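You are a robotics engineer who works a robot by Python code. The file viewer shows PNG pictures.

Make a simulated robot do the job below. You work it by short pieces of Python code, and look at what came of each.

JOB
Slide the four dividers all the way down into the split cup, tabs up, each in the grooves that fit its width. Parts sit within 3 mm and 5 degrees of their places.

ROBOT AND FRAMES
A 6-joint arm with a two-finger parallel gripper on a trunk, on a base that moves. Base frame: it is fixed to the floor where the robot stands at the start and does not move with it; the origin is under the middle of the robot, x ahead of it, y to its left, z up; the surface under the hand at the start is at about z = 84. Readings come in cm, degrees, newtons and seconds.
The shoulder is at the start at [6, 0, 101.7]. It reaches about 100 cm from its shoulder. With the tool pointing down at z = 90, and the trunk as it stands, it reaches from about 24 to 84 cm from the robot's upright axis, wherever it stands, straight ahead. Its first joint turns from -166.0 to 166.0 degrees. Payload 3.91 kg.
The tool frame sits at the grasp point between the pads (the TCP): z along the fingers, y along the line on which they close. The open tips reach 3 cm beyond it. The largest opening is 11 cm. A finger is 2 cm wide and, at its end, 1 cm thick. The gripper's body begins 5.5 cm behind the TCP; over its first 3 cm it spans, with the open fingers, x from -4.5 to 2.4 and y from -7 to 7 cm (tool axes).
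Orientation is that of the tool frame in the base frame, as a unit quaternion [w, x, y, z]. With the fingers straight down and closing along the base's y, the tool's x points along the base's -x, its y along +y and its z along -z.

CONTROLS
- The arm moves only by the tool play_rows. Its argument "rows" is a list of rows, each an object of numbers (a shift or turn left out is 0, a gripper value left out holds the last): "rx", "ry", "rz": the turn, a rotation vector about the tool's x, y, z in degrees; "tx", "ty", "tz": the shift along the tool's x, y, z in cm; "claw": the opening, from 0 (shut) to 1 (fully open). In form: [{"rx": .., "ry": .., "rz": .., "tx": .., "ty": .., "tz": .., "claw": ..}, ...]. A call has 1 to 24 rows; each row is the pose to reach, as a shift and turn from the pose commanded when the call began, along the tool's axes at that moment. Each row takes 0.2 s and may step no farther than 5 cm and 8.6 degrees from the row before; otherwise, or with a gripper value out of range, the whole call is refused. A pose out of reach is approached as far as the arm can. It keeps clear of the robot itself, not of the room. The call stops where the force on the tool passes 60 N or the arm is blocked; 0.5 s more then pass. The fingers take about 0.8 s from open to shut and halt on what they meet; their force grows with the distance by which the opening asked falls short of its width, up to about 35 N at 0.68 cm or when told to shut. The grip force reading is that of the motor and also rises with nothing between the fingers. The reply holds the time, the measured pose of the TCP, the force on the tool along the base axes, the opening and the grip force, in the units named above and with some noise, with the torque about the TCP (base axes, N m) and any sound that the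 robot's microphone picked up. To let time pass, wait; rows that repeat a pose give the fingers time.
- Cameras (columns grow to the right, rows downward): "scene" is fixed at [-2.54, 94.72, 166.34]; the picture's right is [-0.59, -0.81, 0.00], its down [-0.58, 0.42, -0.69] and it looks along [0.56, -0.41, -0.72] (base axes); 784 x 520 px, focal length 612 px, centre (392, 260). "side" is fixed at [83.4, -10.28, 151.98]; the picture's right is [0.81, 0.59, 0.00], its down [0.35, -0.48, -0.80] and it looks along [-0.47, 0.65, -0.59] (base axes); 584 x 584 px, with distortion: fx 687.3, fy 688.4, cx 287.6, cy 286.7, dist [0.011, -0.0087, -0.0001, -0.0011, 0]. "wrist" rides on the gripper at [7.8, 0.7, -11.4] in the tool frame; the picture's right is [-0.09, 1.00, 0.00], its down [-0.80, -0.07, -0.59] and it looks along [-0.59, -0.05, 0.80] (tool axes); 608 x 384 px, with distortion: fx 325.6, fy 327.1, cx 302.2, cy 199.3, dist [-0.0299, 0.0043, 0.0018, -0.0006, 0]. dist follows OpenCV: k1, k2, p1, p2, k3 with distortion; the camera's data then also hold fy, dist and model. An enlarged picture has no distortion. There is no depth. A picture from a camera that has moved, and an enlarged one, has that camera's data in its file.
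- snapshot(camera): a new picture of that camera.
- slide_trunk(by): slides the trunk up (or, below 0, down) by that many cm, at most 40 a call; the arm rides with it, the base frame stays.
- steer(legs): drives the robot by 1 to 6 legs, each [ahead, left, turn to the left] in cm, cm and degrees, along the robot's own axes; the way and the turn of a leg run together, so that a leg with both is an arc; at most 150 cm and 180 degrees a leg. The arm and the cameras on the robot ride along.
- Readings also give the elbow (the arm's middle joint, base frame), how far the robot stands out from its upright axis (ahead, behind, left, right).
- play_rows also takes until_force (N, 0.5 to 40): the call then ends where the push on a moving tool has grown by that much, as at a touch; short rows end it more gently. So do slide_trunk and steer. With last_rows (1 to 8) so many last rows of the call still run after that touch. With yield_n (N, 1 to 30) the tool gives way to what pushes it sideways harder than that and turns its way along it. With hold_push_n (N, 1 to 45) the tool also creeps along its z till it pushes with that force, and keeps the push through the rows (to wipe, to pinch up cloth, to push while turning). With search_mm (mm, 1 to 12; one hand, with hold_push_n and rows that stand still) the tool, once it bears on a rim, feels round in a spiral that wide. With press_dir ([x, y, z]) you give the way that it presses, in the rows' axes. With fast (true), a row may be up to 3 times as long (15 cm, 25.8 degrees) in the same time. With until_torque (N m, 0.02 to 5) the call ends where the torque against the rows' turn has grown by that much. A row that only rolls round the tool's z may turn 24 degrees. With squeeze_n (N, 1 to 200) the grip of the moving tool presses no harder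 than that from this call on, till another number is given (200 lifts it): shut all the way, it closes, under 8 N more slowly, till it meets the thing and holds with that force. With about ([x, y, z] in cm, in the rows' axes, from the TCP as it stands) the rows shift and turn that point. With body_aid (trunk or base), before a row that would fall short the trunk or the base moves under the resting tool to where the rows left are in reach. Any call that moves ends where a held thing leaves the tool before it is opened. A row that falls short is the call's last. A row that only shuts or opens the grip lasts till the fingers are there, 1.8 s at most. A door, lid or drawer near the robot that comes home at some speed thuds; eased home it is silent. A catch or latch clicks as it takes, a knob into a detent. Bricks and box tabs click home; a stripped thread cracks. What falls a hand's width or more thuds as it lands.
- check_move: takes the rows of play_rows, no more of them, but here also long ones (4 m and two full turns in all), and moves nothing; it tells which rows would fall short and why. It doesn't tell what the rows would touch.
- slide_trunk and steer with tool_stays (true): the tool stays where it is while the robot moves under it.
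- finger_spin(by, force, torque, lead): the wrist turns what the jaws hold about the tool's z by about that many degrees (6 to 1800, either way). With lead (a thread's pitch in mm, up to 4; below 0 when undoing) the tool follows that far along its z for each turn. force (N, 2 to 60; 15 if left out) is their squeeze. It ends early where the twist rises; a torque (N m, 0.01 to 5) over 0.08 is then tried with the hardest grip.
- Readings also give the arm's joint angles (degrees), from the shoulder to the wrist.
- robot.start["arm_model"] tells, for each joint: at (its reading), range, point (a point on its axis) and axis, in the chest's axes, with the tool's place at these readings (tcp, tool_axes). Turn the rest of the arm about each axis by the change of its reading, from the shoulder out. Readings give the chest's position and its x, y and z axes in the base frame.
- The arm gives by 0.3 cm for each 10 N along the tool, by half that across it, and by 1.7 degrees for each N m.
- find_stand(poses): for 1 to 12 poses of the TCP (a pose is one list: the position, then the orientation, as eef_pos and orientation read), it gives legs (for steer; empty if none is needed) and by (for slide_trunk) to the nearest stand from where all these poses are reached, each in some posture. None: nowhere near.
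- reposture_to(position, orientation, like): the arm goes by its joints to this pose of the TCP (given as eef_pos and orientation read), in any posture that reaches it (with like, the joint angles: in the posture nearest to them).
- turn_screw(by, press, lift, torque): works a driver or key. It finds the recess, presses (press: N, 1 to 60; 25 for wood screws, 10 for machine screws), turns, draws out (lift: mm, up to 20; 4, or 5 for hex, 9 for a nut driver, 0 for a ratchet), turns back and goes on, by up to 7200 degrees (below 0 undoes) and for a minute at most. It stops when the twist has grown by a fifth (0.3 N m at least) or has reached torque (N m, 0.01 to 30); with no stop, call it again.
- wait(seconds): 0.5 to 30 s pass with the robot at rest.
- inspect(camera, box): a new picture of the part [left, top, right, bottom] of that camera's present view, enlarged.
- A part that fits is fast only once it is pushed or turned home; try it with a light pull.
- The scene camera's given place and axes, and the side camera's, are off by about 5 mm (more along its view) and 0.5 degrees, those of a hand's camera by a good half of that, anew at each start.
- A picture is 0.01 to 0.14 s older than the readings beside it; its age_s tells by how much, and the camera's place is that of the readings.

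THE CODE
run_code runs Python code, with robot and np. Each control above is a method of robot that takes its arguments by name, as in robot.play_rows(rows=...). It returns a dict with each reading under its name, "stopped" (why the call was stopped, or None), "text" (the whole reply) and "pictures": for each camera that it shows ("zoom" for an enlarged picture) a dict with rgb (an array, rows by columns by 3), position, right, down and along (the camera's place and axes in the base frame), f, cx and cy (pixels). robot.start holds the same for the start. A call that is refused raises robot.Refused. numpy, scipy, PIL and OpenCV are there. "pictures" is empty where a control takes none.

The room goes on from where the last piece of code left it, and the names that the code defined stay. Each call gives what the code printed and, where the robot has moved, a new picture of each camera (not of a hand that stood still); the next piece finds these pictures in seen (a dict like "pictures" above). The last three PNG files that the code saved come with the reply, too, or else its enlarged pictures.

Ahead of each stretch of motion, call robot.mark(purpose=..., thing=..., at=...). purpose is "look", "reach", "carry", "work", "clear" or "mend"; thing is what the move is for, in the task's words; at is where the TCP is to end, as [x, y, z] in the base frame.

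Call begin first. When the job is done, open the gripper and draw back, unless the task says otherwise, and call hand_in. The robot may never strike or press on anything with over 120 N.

Request:
begin()

```text
The code runs in /workdir/runs/start0.
time_s: 0.0
eef_pos: [47.17, 28.87, 108.2]
orientation: [0.001, 0.0, 1.0, -0.001]
force: [0.2, -0.2, 0.3]
wrist_torque: [0.02, 0.0, -0.03]
opening: 11.0
gripper_force: 0.1
joint angles: [-42.4, 28.1, 0.0, 75.3, 0.0, 76.5, 42.4]
elbow: [17.69, 10.69, 141.85]
trunk travel left (down, up): [-43.2, 10.8]
robot x, y, heading: [0.24, 0.13, -0.2]
stands out: [52.3, 28.0, 38.8, 28.0]
chest position: [0.11, 0.02, 101.65]
chest axes: [[1.0, 0.0, -0.0007], [0.0, 1.0, -0.001], [0.0007, 0.001, 1.0]]
at 0 s; pictures: scene, wrist, side
```

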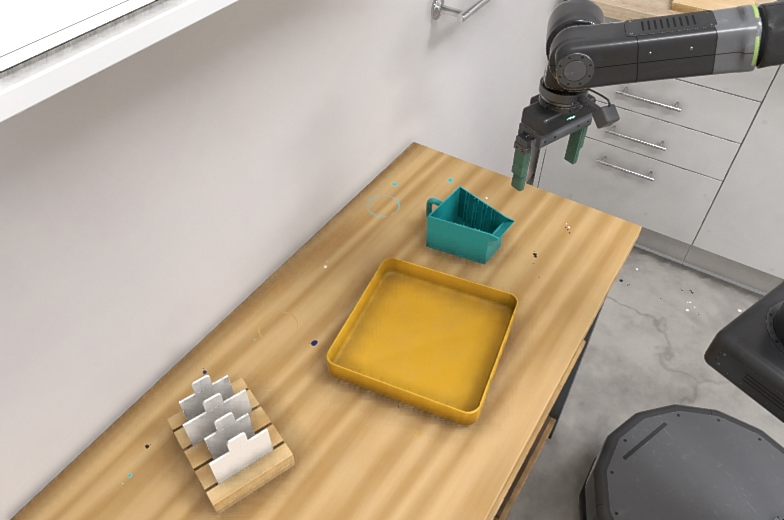

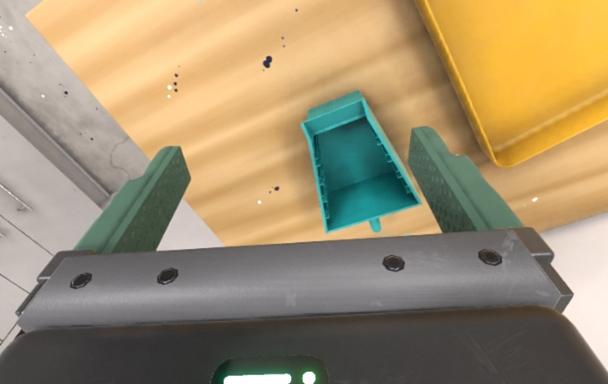

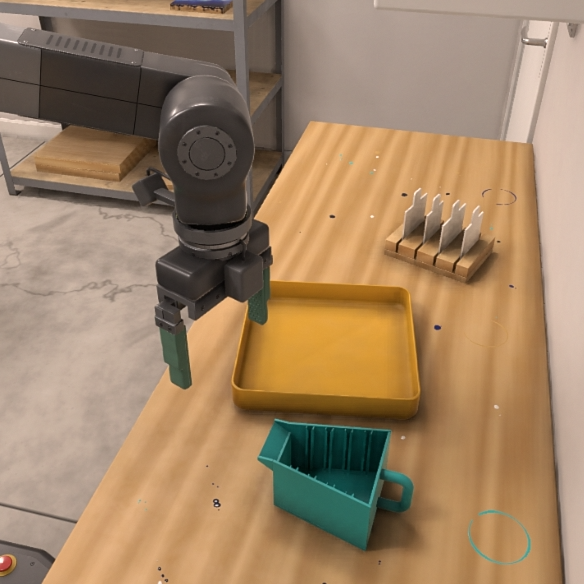

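```python
print({k:v for k,v in robot.start.items() if k not in('pictures',)})
for c,p in robot.start['pictures'].items():
    print(c,{k:v for k,v in p.items() if k!='rgb'})
r1=robot.inspect(camera='scene',box=[150,360,310,520])
r2=robot.inspect(camera='side',box=[375,170,505,300])
r3=robot.inspect(camera='wrist',box=[280,80,440,240])
print(r1['text'])
print({k:v for k,v in r1['pictures']['zoom'].items() if k!='rgb'}, r1['pictures']['zoom']['rgb'].shape)
```

```text
{'stopped': None, 'text': 'time_s: 0.0\neef_pos: [47.17, 28.87, 108.2]\norientation: [0.001, 0.0, 1.0, -0.001]\nforce: [0.2, -0.2, 0.3]\nwrist_torque: [0.02, 0.0, -0.03]\nopening: 11.0\ngripper_force: 0.1\njoint angles: [-42.4, 28.1, 0.0, 75.3, 0.0, 76.5, 42.4]\nelbow: [17.69, 10.69, 141.85]\ntrunk travel left (down, up): [-43.2, 10.8]\nrobot x, y, heading: [0.24, 0.13, -0.2]\nstands out: [52.3, 28.0, 38.8, 28.0]\nchest position: [0.11, 0.02, 101.65]\nchest axes: [[1.0, 0.0, -0.0007], [0.0, 1.0, -0.001], [0.0007, 0.001, 1.0]]', 'time_s': 0.0, 'eef_pos': [47.17, 28.87, 108.2], 'orientation': [0.001, 0.0, 1.0, -0.001], 'force': [0.2, -0.2, 0.3], 'wrist_torque': [0.02, 0.0, -0.03], 'opening': 11.0, 'gripper_force': 0.1, 'joint angles': [-42.4, 28.1, 0.0, 75.3, 0.0, 76.5, 42.4], 'elbow': [17.69, 10.69, 141.85], 'trunk travel left (down, up)': [-43.2, 10.8], 'robot x, y, heading': [0.24, 0.13, -0.2], 'stands out': [52.3, 28.0, 38.8, 28.0], 'chest position': [0.11, 0.02, 101.65], 'chest axes': [[1.0, 0.0, -0.0007], [0.0, 1.0, -0.001], [0.0007, 0.001, 1.0]], 'arm_model': {'at': [-42.36, 28.11, 0.0, 75.35, 0.0, 76.54, 42.36], 'range': [[-164.0, 164.0], [-84.0, 118.0], [0.0, 0.0], [2.0, 152.0], [-164.0, 164.0], [-115.0, 115.0], [-172.0, 172.0]], 'point': [[5.94, -0.09, -17.98], [5.93, -0.1, 0.02], [10.41, 3.98, 11.4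], [17.61, 10.54, 40.32], [25.04, 17.31, 32.79], [47.02, 28.54, 27.11], [47.03, 28.55, 20.11]], 'axis': [[0.0007, 0.001, -1.0], [-0.6738, 0.739, 0.0003], [0.0, 0.0, 0.0], [-0.6738, 0.739, 0.0003], [0.7188, 0.6555, -0.2316], [-0.6738, 0.7389, 0.0002], [0.0007, 0.0009, -1.0]], 'slides': [False, False, False, False, False, False, False], 'tcp': [47.04, 28.56, 6.61], 'tool_axes': [[-1.0, -0.0001, -0.0007], [-0.0001, 1.0, 0.0009], [0.0007, 0.0009, -1.0]]}}
scene {'position': array([ -2.54,  94.72, 166.34]), 'right': array([-0.5851, -0.811 ,  0.    ]), 'down': array([-0.5848,  0.4219, -0.6928]), 'along': array([ 0.5618, -0.4054, -0.7211]), 'f': 612.4, 'cx': 392.0, 'cy': 260.0, 'age_s': 0.089}
wrist {'position': array([ 39.32,  29.56, 119.52]), 'right': array([ 0.0864,  0.9962, -0.0011]), 'down': array([ 0.8013, -0.069 ,  0.5942]), 'along': array([ 0.5919, -0.0522, -0.8043]), 'f': 325.6, 'cx': 302.2, 'cy': 199.3, 'fy': 327.1, 'dist': array([-0.0299,  0.0043,  0.0018, -0.0006,  0.    ]), 'model': 'radial', 'age_s': 0.032}
side {'position': array([ 83.4 , -10.28, 151.98]), 'right': array([0.8097, 0.5868, 0.    ]), 'down': array([ 0.3485, -0.4809, -0.8045]), 'along': array([-0.4721,  0.6514, -0.5939]), 'f': 687.3, 'cx': 287.6, 'cy': 286.7, 'fy': 688.4, 'dist': array([ 0.011 , -0.0087, -0.0001, -0.0011,  0.    ]), 'model': 'radial', 'age_s': 0.039}
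3.25 times; it has an f, cx and cy of its own
{'position': array([ -2.54,  94.72, 166.34]), 'right': array([-0.5851, -0.811 ,  0.    ]), 'down': array([-0.5848,  0.4219, -0.6928]), 'along': array([ 0.5618, -0.4054, -0.7211]), 'f': 1990.1, 'cx': 918.5, 'cy': -325.0, 'age_s': 0.089} (520, 784, 3)
at 0 s; pictures: 002_zoom.png, 003_zoom.png, 004_zoom.png
```

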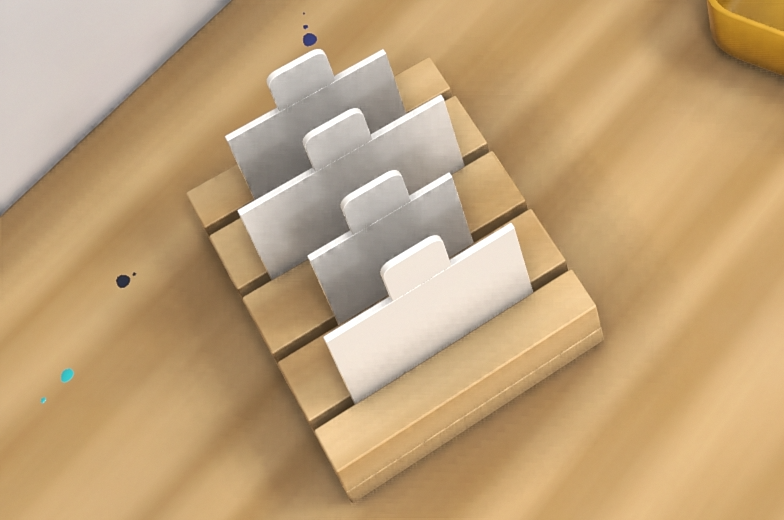

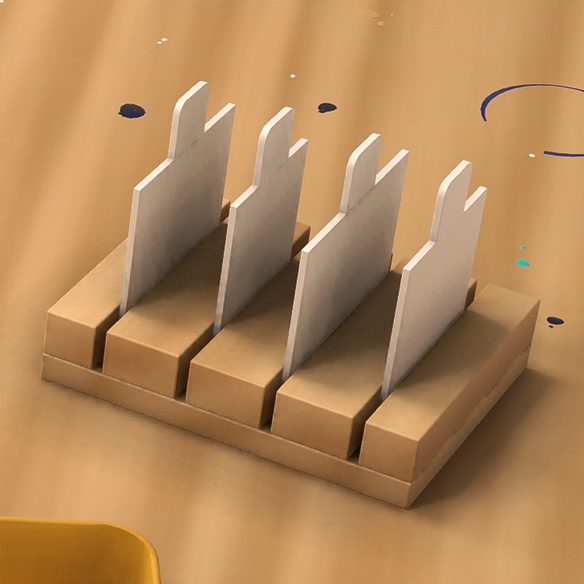

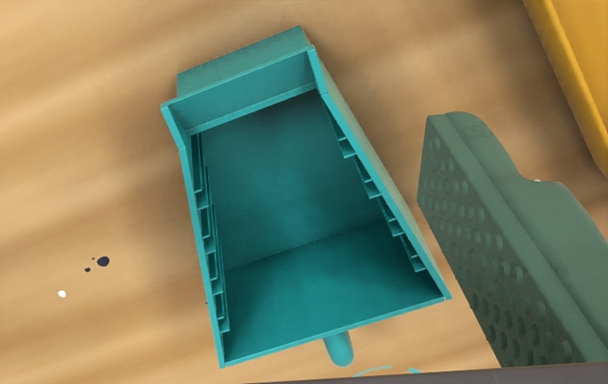

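```python
Z={}
Z['sc_rack']=r1['pictures']['zoom'];Z['sd_rack']=r2['pictures']['zoom'];Z['wr_cup']=r3['pictures']['zoom']
Z['sc_cup']=robot.inspect(camera='scene',box=[405,180,535,270])['pictures']['zoom']
Z['sd_cup']=robot.inspect(camera='side',box=[255,405,420,560])['pictures']['zoom']
Z['wr_cup2']=robot.inspect(camera='wrist',box=[295,130,430,240])['pictures']['zoom']
import os
print(os.listdir('.'))
for k,v in Z.items(): print(k,v['f'],v['cx'],v['cy'],v['rgb'].shape)
```

```text
['now.json', '.link', '.new', '.mark', '.shown', 'printed.txt', 'pics']
sc_rack 1990.1 918.5 -325.0 (520, 784, 3)
sd_rack 3087.9 -393.0 523.7 (584, 584, 3)
wr_cup 777.3 164.1 286.9 (384, 608, 3)
sc_cup 3538.0 -58.7 462.2 (520, 784, 3)
sd_cup 2432.9 115.1 -399.4 (584, 584, 3)
wr_cup2 1134.7 92.1 242.4 (384, 608, 3)
at 0 s; pictures: 005_zoom.png, 006_zoom.png, 007_zoom.png
```

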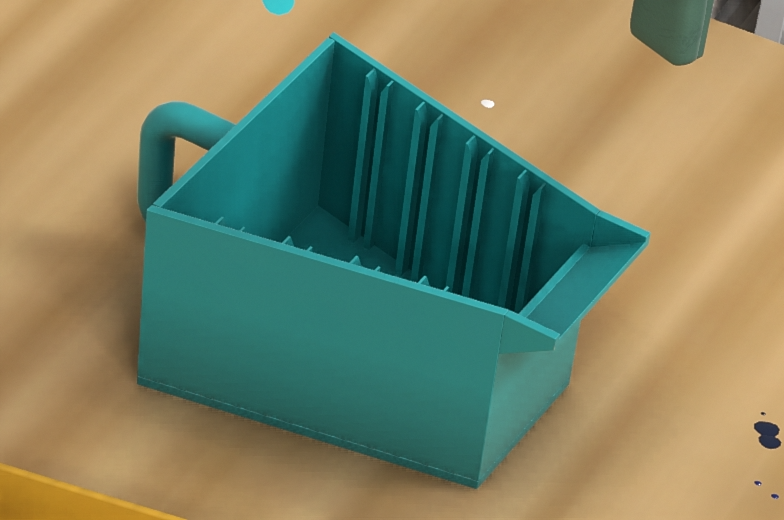

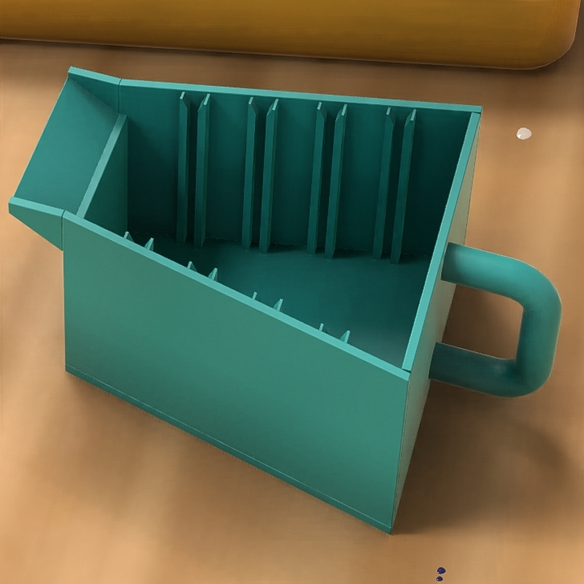

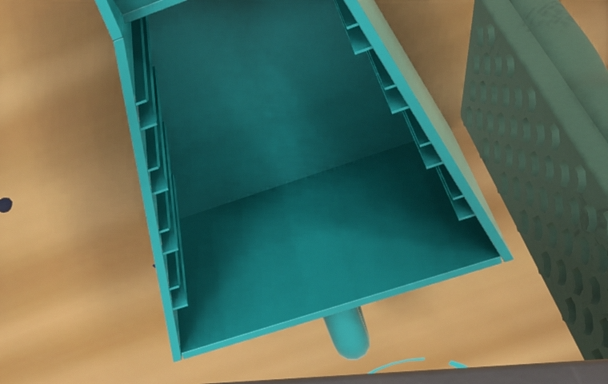

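```python
import cv2
from PIL import Image, ImageDraw
from scipy.spatial.transform import Rotation as Rot
from scipy.optimize import least_squares
np.set_printoptions(precision=3,suppress=True,linewidth=160)
def camR(p):
    R=np.array([p['right'],p['down'],p['along']],float).T
    u,s,vt=np.linalg.svd(R); return u@vt
def norm(p,uv):
    fx=p['f'];fy=p.get('fy',fx)
    if p.get('dist') is not None:
        K=np.array([[fx,0,p['cx']],[0,fy,p['cy']],[0,0,1]])
        return cv2.undistortPoints(np.array([[uv]],float),K,np.array(p['dist'],float))[0,0]
    return np.array([(uv[0]-p['cx'])/fx,(uv[1]-p['cy'])/fy])
def ray(p,uv):
    n=norm(p,uv); d=camR(p)@np.array([n[0],n[1],1.]); return np.array(p['position'],float),d/np.linalg.norm(d)
def tri(obs):
    A=np.zeros((3,3));b=np.zeros(3);rs=[ray(p,uv) for p,uv in obs]
    for o,d in rs:
        M=np.eye(3)-np.outer(d,d);A+=M;b+=M@o
    X=np.linalg.solve(A,b)
    return X,[round(float(np.linalg.norm(np.cross(X-o,d))),2) for o,d in rs]
def onz(p,uv,z):
    o,d=ray(p,uv);return o+d*(z-o[2])/d[2]
def proj(p,X):
    X=np.atleast_2d(X); c=(X-np.array(p['position']))@camR(p)
    x=c[:,0]/c[:,2];y=c[:,1]/c[:,2]
    if p.get('dist') is not None:
        k1,k2,p1,p2,k3=p['dist'];r2=x*x+y*y;k=1+k1*r2+k2*r2**2+k3*r2**3
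        x,y=x*k+2*p1*x*y+p2*(r2+2*x*x),y*k+p1*(r2+2*y*y)+2*p2*x*y
    return np.c_[p['f']*x+p['cx'],p.get('fy',p['f'])*y+p['cy']]
cupf={'hR':dict(sc_cup=(332,34),sd_cup=(409,379),wr_cup=(221,367)),
'hL':dict(sc_cup=(147,208),sd_cup=(482,107),wr_cup=(451,297)),
'sR':dict(sc_cup=(598,211),sd_cup=(63,217),wr_cup=(178,150)),
'sL':dict(sc_cup=(504,315),sd_cup=(121,79),wr_cup=(327,93)),
'tR':dict(sc_cup=(649,233),sd_cup=(9,204),wr_cup=(161,105)),
'tL':dict(sc_cup=(556,340),sd_cup=(71,67),wr_cup=(314,45)),
'bsR':dict(sc_cup=(569,385),sd_cup=(66,371),wr_cup=(177,74)),
'bsL':dict(sc_cup=(478,488),wr_cup=(300,26)),
}
for k,v in cupf.items(): print(k,*tri([(Z[c],uv) for c,uv in v.items()]))
rackf={'d1a':dict(sc_rack=(513,224),sd_rack=(136,189)),'d1b':dict(sc_rack=(325,336),sd_rack=(233,103)),
'd2a':dict(sc_rack=(451,174),sd_rack=(233,207)),'d2b':dict(sc_rack=(309,257),sd_rack=(305,139)),
'd3a':dict(sc_rack=(442,97),sd_rack=(305,251)),'d3b':dict(sc_rack=(238,210),sd_rack=(406,150)),
'd4a':dict(sc_rack=(384,51),sd_rack=(406,268)),'d4b':dict(sc_rack=(226,137),sd_rack=(484,187))}
P={}
for k,v in rackf.items():
    P[k],e=tri([(Z[c],uv) for c,uv in v.items()]);print(k,P[k],e)
for i in '1234':
    d=P['d'+i+'b']-P['d'+i+'a'];print(i,np.linalg.norm(d),np.degrees(np.arctan2(d[1],d[0])),(P['d'+i+'b']+P['d'+i+'a'])/2)
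```

```text
hR [64.723 30.173 91.33 ] [0.32, 0.05, 0.33]
hL [61.378 40.643 91.383] [0.23, 0.06, 0.26]
sR [53.03  28.994 91.287] [0.28, 0.14, 0.33]
sL [51.151 34.728 91.321] [0.22, 0.13, 0.29]
tR [51.256 28.454 91.218] [0.17, 0.09, 0.19]
tL [49.389 34.204 91.246] [0.16, 0.07, 0.19]
bsR [52.98  29.006 83.469] [0.22, 0.1, 0.27]
bsL [51.275 34.706 83.361] [0.22, 0.22]
d1a [39.643 84.635 92.206] [0.06, 0.06]
d1b [39.607 92.863 92.269] [0.07, 0.07]
d2a [43.223 85.653 92.164] [0.05, 0.05]
d2b [43.159 91.993 92.195] [0.05, 0.05]
d3a [46.82  84.305 92.164] [0.02, 0.02]
d3b [46.763 93.482 92.233] [0.08, 0.08]
d4a [50.375 85.323 92.208] [0.03, 0.03]
d4b [50.339 92.576 92.207] [0.05, 0.05]
1 8.22819794130402 90.25225741587758 [39.625 88.749 92.238]
2 6.3403645976587155 90.5775862074979 [43.191 88.823 92.18 ]
3 9.176988746537868 90.35509244126683 [46.792 88.893 92.199]
4 7.253315066068937 90.2808038428296 [50.357 88.949 92.207]
at 0 s; pictures: none, as the robot has not moved
```

```python
S=robot.start['pictures']
zt=83.6
for n,uv in dict(c_front=(640,226),front2=(492,518),c_back=(414,142),back2=(15,516),tray1=(390,258),tray2=(519,296),tray3=(476,415),tray4=(326,355)).items():
    print(n,onz(S['scene'],uv,zt if 'tray' not in n else zt+3))
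for n,uv in dict(far_front=(311,122),far_back=(532,143),front=(45,582),back=(561,582)).items():
    print(n,onz(S['side'],uv,zt))
def quat(R):
    q=Rot.from_matrix(R).as_quat();return [float(q[3]),float(q[0]),float(q[1]),float(q[2])]
def Rq(q): return Rot.from_quat([q[1],q[2],q[3],q[0]]).as_matrix()
R0=np.diag([-1.,1,-1])
def Rdown(yaw): return Rot.from_euler('z',yaw,degrees=True).as_matrix()@R0
for s in (90,-90):
    poses=[[39.6,88.7,96]+quat(Rdown(s)),[50.4,89,96]+quat(Rdown(s)),[50.4,89,108]+quat(Rdown(s)),[61,35,96]+quat(Rdown(s+18)),[55,33,108]+quat(Rdown(s+18))]
    print(s,robot.find_stand(poses=poses)['text'])
robot.inspect(camera='scene',box=[450,200,784,520]);robot.inspect(camera='side',box=[292,0,584,292]);robot.inspect(camera='scene',box=[0,0,500,330]);
```

```text
c_front [40.774  2.941 83.6  ]
front2 [15.422 65.311 83.6  ]
c_back [89.476 22.092 83.6  ]
back2 [ 52.925 116.841  83.6  ]
tray1 [60.206 49.893 86.6  ]
tray2 [39.967 37.283 86.6  ]
tray3 [27.13  58.266 86.6  ]
tray4 [48.866 70.418 86.6  ]
far_front [ -6.485 123.639  83.6  ]
far_back [ 42.167 143.815  83.6  ]
front [39.096  7.182 83.6  ]
back [83.324 39.175 83.6  ]
90 legs: [[-7.5, 45.0, 0.0]]
by: 10.0
-90 legs: [[-7.5, 45.0, 0.0]]
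by: 10.0
at 0 s; pictures: scene, wrist, side, 010_zoom.png, 011_zoom.png, 012_zoom.png
```

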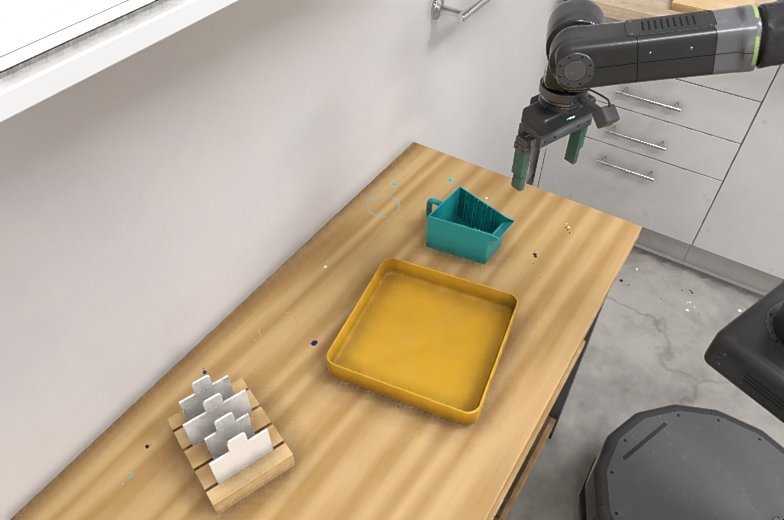

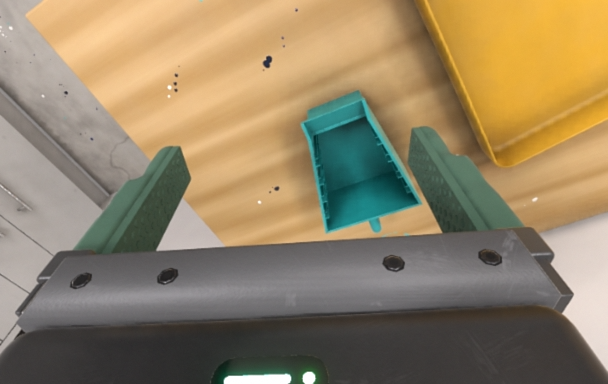

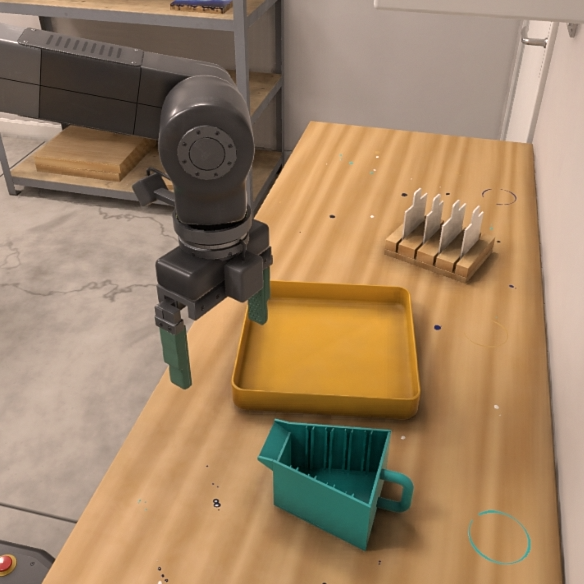

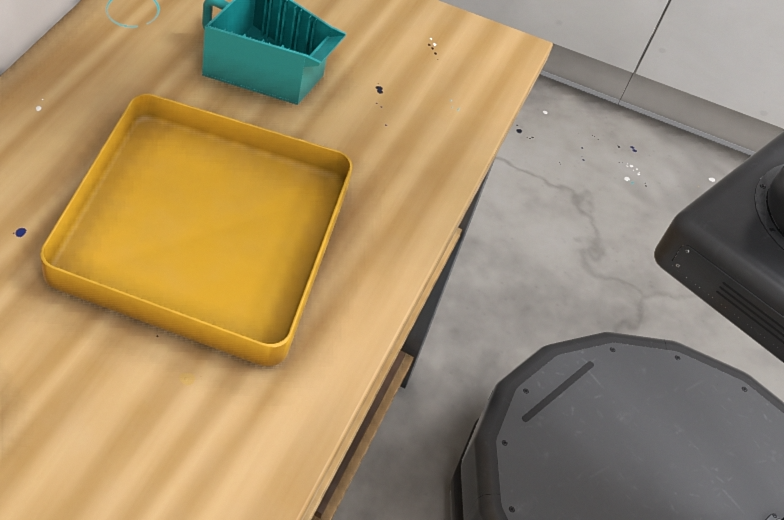

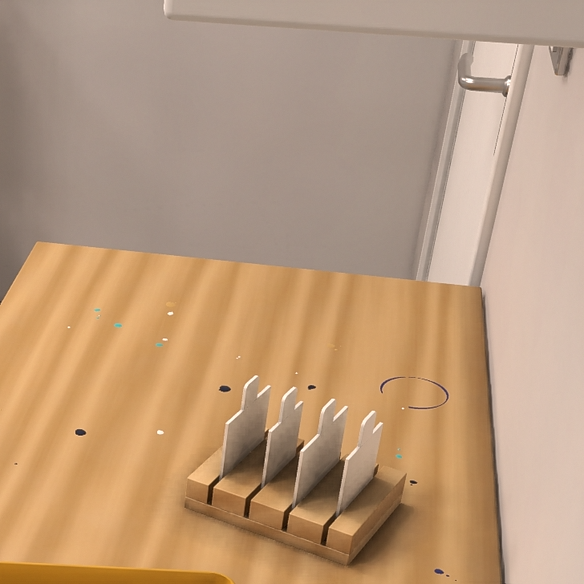

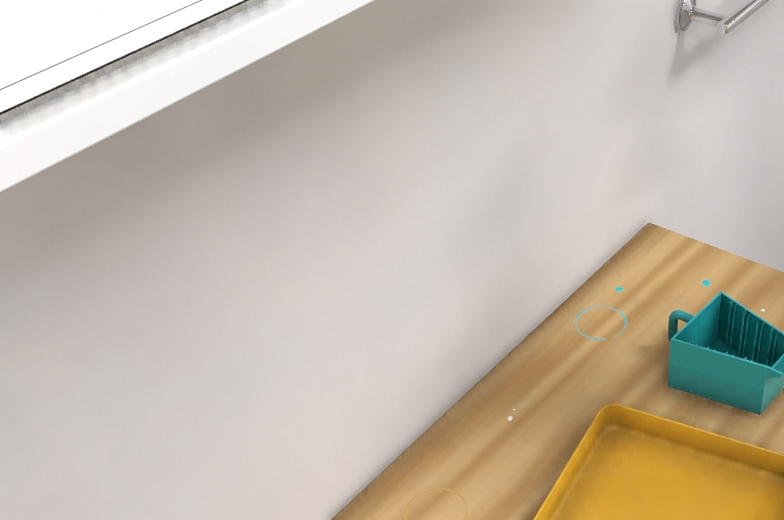

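```python
SZ={'scene':(784,520),'side':(584,584),'wrist':(608,384)}
def mosaic(cam,box,zoom=6.0):
    W,H=SZ[cam];w,h=W/zoom,H/zoom
    l,t,r,b=box
    nx=max(1,int(np.ceil((r-l-w)/(w*0.9)))+1);ny=max(1,int(np.ceil((b-t-h)/(h*0.9)))+1)
    xs=np.linspace(l,r-w,nx) if nx>1 else [(l+r-w)/2];ys=np.linspace(t,b-h,ny) if ny>1 else [(t+b-h)/2]
    T=[]
    for y in ys:
        for x in xs:
            x0=int(round(min(max(x,0),W-np.ceil(w))));y0=int(round(min(max(y,0),H-np.ceil(h))))
            T.append(robot.inspect(camera=cam,box=[x0,y0,x0+int(np.ceil(w)),y0+int(np.ceil(h))])['pictures']['zoom'])
    f=float(np.mean([p['f'] for p in T]))
    x0=min(-p['cx']/p['f'] for p in T);x1=max((W-p['cx'])/p['f'] for p in T)
    y0=min(-p['cy']/p['f'] for p in T);y1=max((H-p['cy'])/p['f'] for p in T)
    cx,cy=-x0*f,-y0*f;MW,MH=int((x1-x0)*f),int((y1-y0)*f)
    acc=np.zeros((MH,MW,3),np.float32);wt=np.zeros((MH,MW),np.float32)
    yy,xx=np.mgrid[:H,:W];w0=np.clip(np.minimum(np.minimum(xx,W-1-xx),np.minimum(yy,H-1-yy))/25.,0,1).astype(np.float32)
    for p in T:
        s=f/p['f'];M=np.array([[s,0,cx-s*p['cx']],[0,s,cy-s*p['cy']]])
        ww=cv2.warpAffine(w0,M,(MW,MH));acc+=cv2.warpAffine(p['rgb'].astype(np.float32),M,(MW,MH),flags=cv2.INTER_CUBIC,borderMode=cv2.BORDER_REPLICATE)*ww[...,None];wt+=ww
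    out=dict(rgb=np.clip(acc/np.maximum(wt,1e-6)[...,None],0,255).astype(np.uint8),f=f,cx=cx,cy=cy,cam=cam)
    for k in('position','right','down','along'): out[k]=np.mean([p[k] for p in T],0)
    out['sd']=(np.std([p['position'] for p in T],0),np.std([p['along'] for p in T],0),len(T))
    return out
def save(im,name): Image.fromarray(im).save(name)
M={}
M['w0']=mosaic('wrist',[245,80,430,240]);M['sc_cup']=mosaic('scene',[385,120,600,275]);M['sd_cup']=mosaic('side',[250,405,425,560])
M['sc_rack']=mosaic('scene',[120,335,325,520]);M['sd_rack']=mosaic('side',[365,175,520,295])
M['w0all']=mosaic('wrist',[0,0,608,260],2.5);M['sc_all']=mosaic('scene',[100,100,660,520],3);M['sd_all']=mosaic('side',[100,130,560,584],3)
for k in M: print(k,M[k]['rgb'].shape,M[k]['f'],M[k]['sd'])
save(M['w0']['rgb'],'a.png');save(M['sc_cup']['rgb'],'b.png');save(M['sd_cup']['rgb'],'c.png')
```

```text
w0 (955, 1111, 3) 1928.0166666666667 (array([0., 0., 0.]), array([0., 0., 0.]), 6)
sc_cup (926, 1286, 3) 3660.0 (array([0., 0., 0.]), array([0., 0., 0.]), 4)
sd_cup (928, 1048, 3) 4095.675 (array([0., 0., 0.]), array([0., 0., 0.]), 4)
sc_rack (1105, 1226, 3) 3660.0 (array([0., 0., 0.]), array([0., 0., 0.]), 6)
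sd_rack (721, 929, 3) 4096.55 (array([0., 0., 0.]), array([0., 0., 0.]), 4)
w0all (650, 1523, 3) 787.0333333333333 (array([0., 0., 0.]), array([0., 0., 0.]), 6)
sc_all (1255, 1677, 3) 1830.0 (array([0., 0., 0.]), array([0., 0., 0.]), 9)
sd_all (1358, 1377, 3) 2059.6777777777775 (array([0., 0., 0.]), array([0., 0., 0.]), 9)
at 0 s; pictures: a.png, b.png, c.png
```

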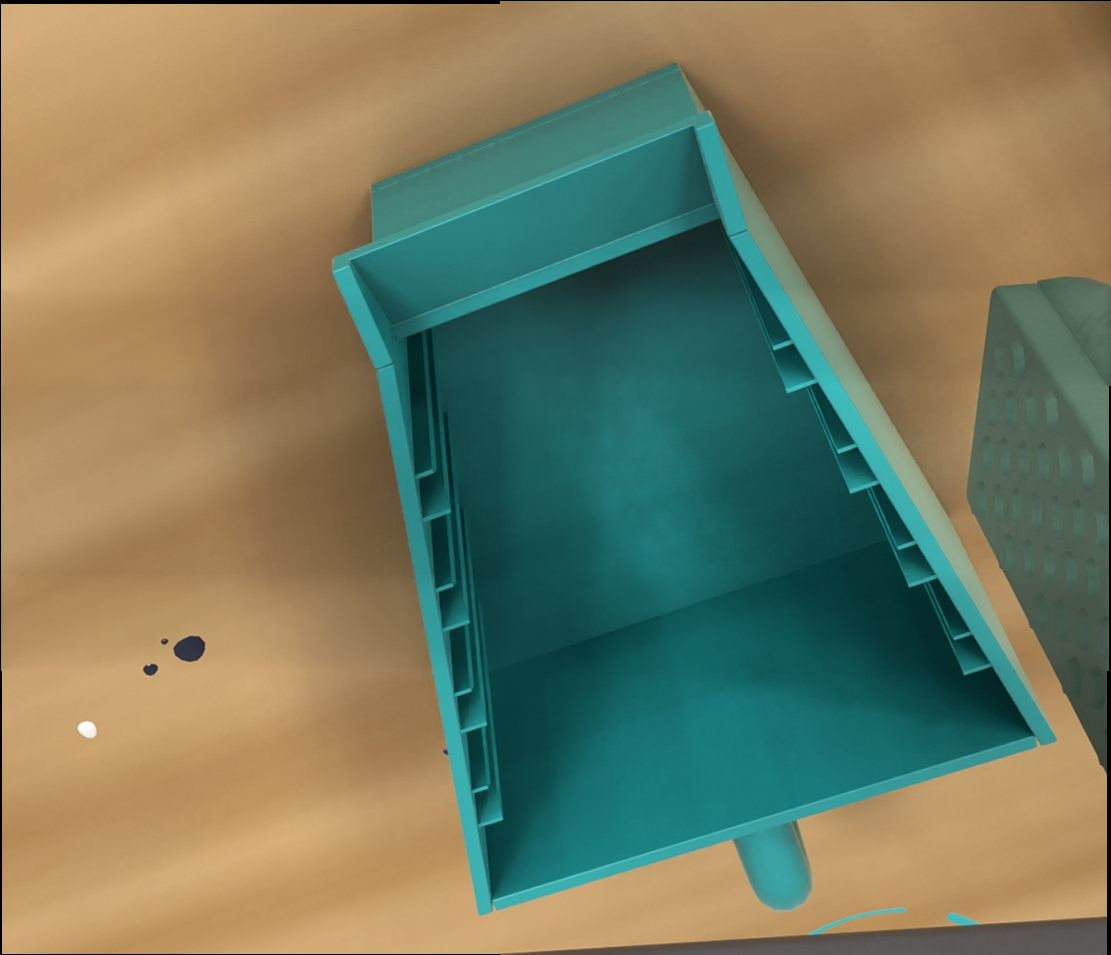

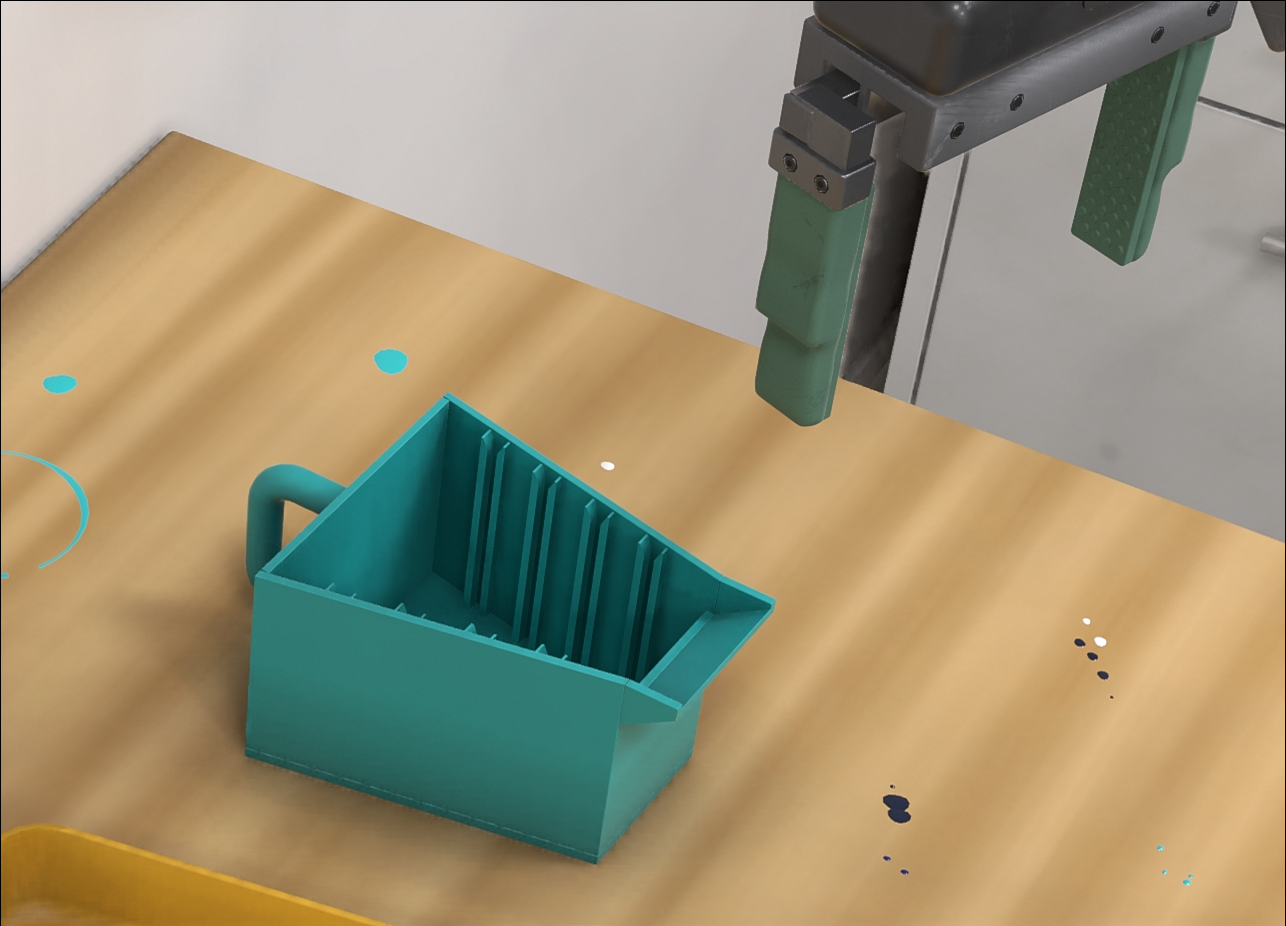

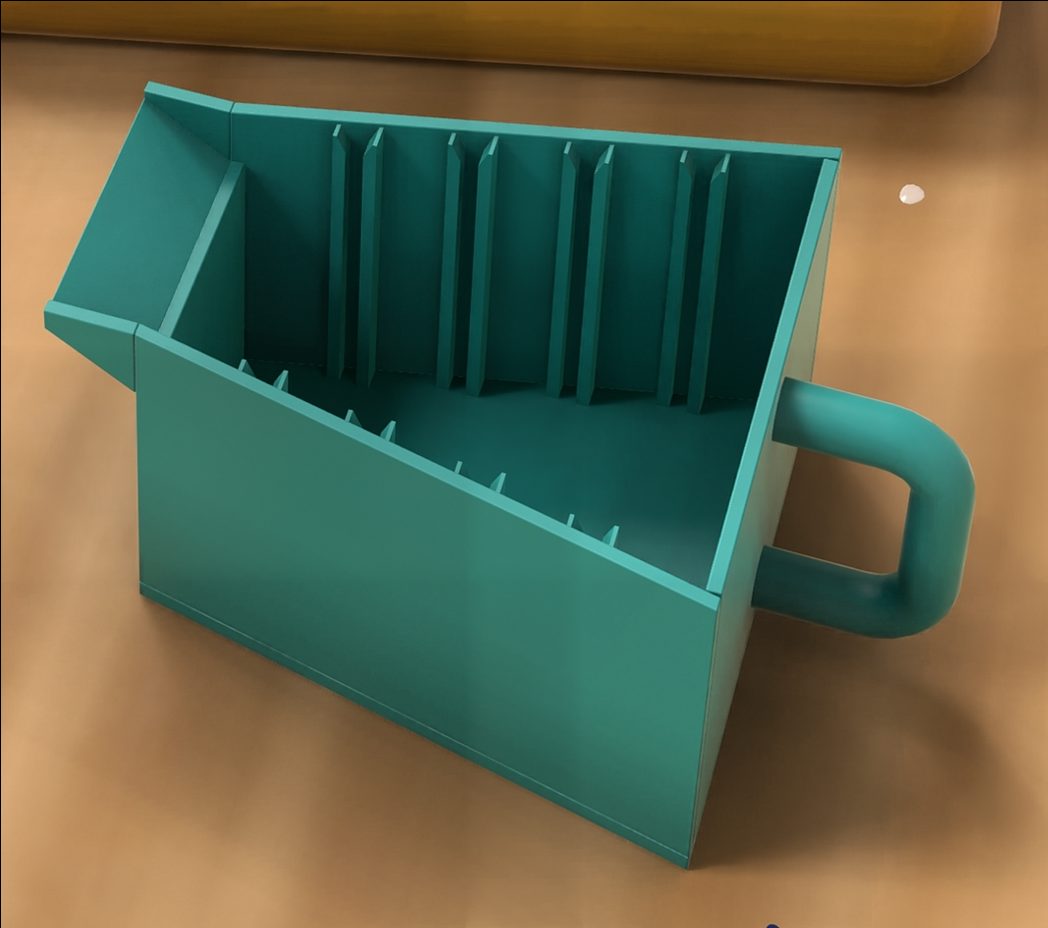

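```python
save(M['sc_rack']['rgb'],'a.png');save(M['sd_rack']['rgb'],'b.png');save(M['w0all']['rgb'],'c.png')
```

```text
at 0 s; pictures: a.png, b.png, c.png
```

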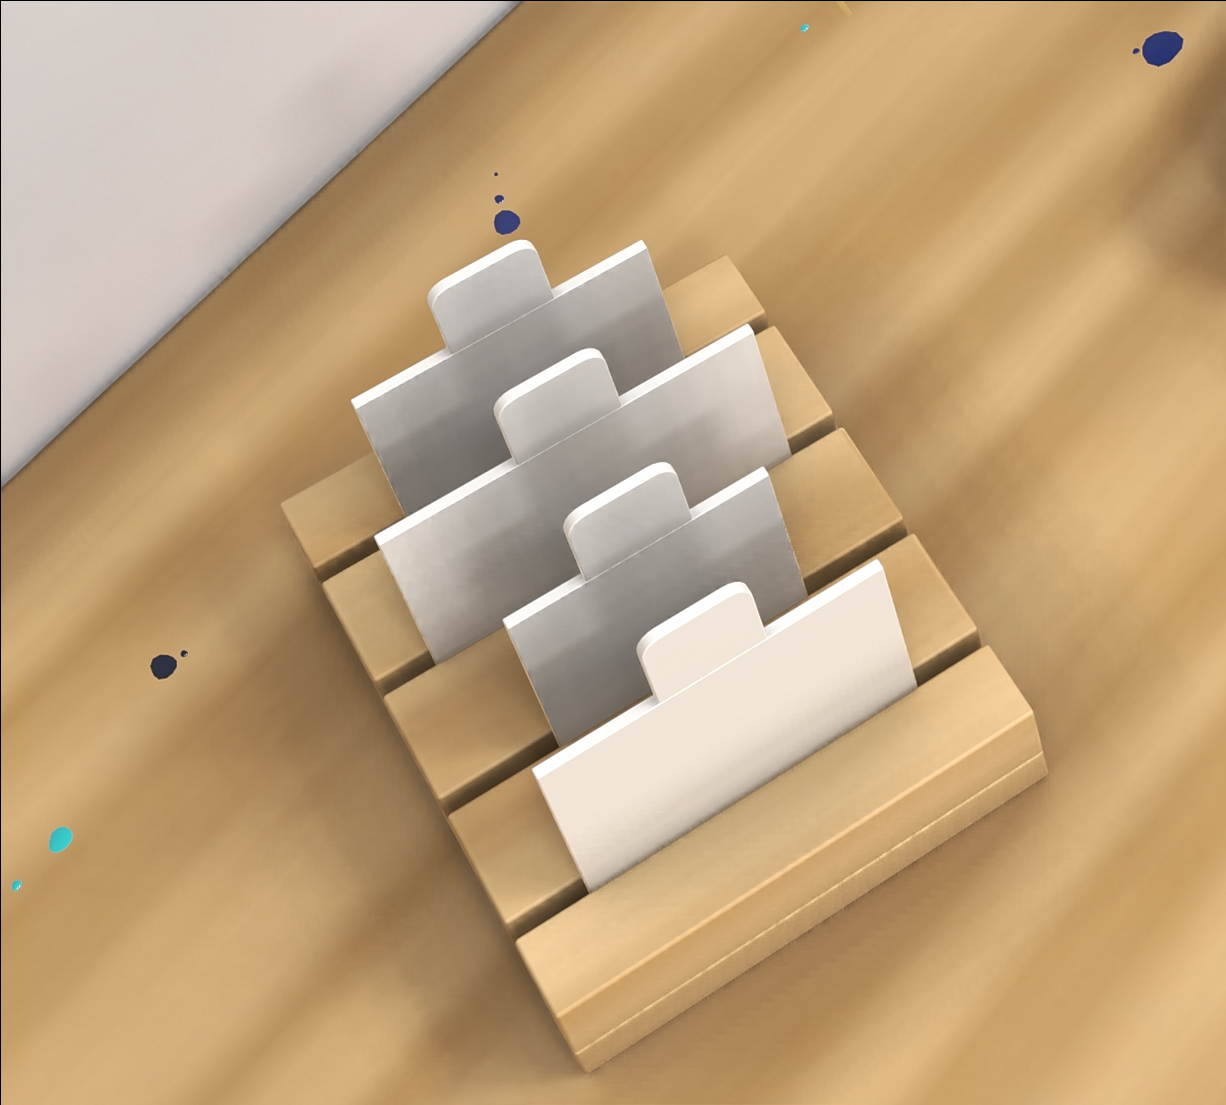

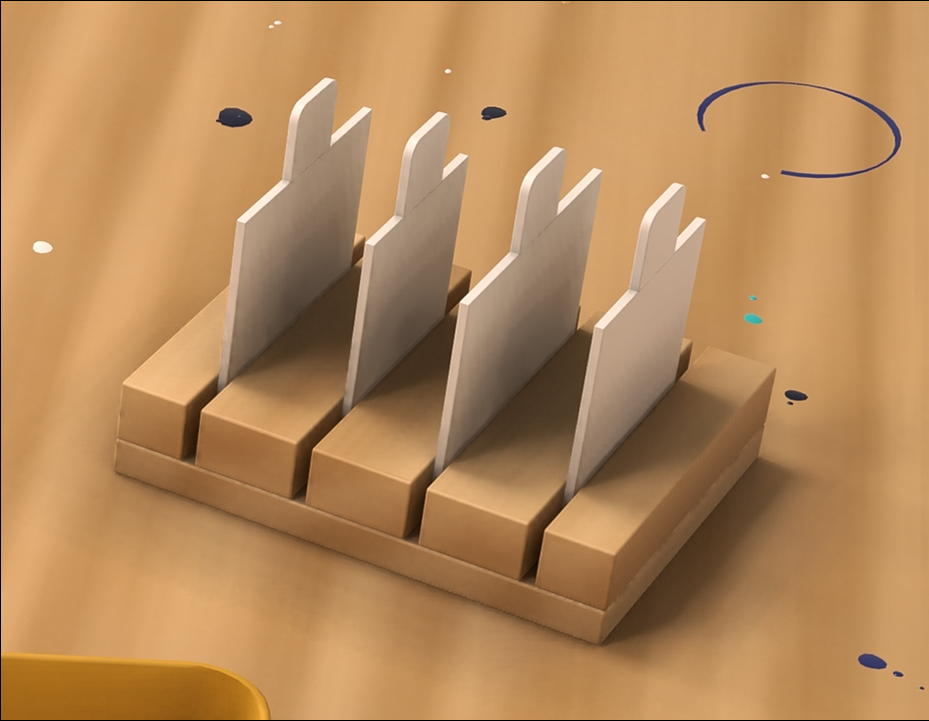

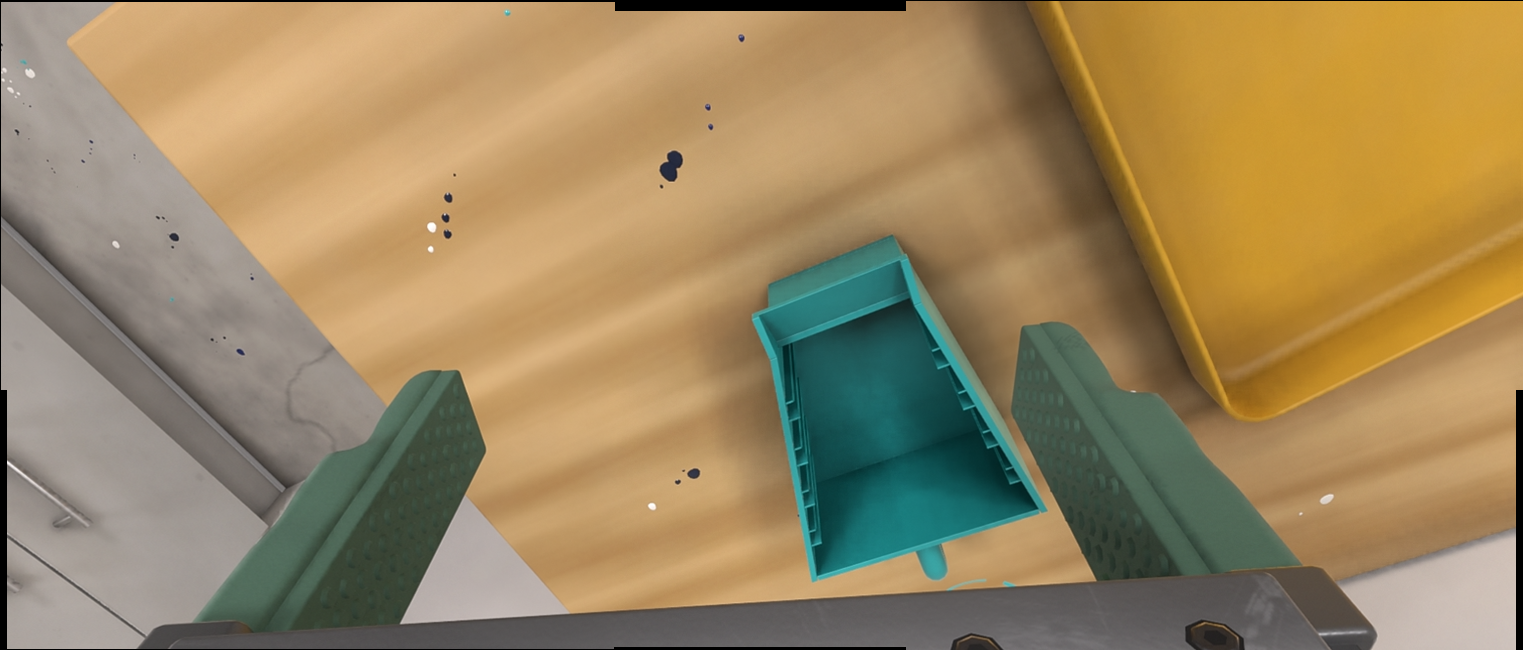

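```python
save(M['sc_all']['rgb'],'d.png');save(M['sd_all']['rgb'],'e.png')
```

```text
at 0 s; pictures: d.png, e.png
```

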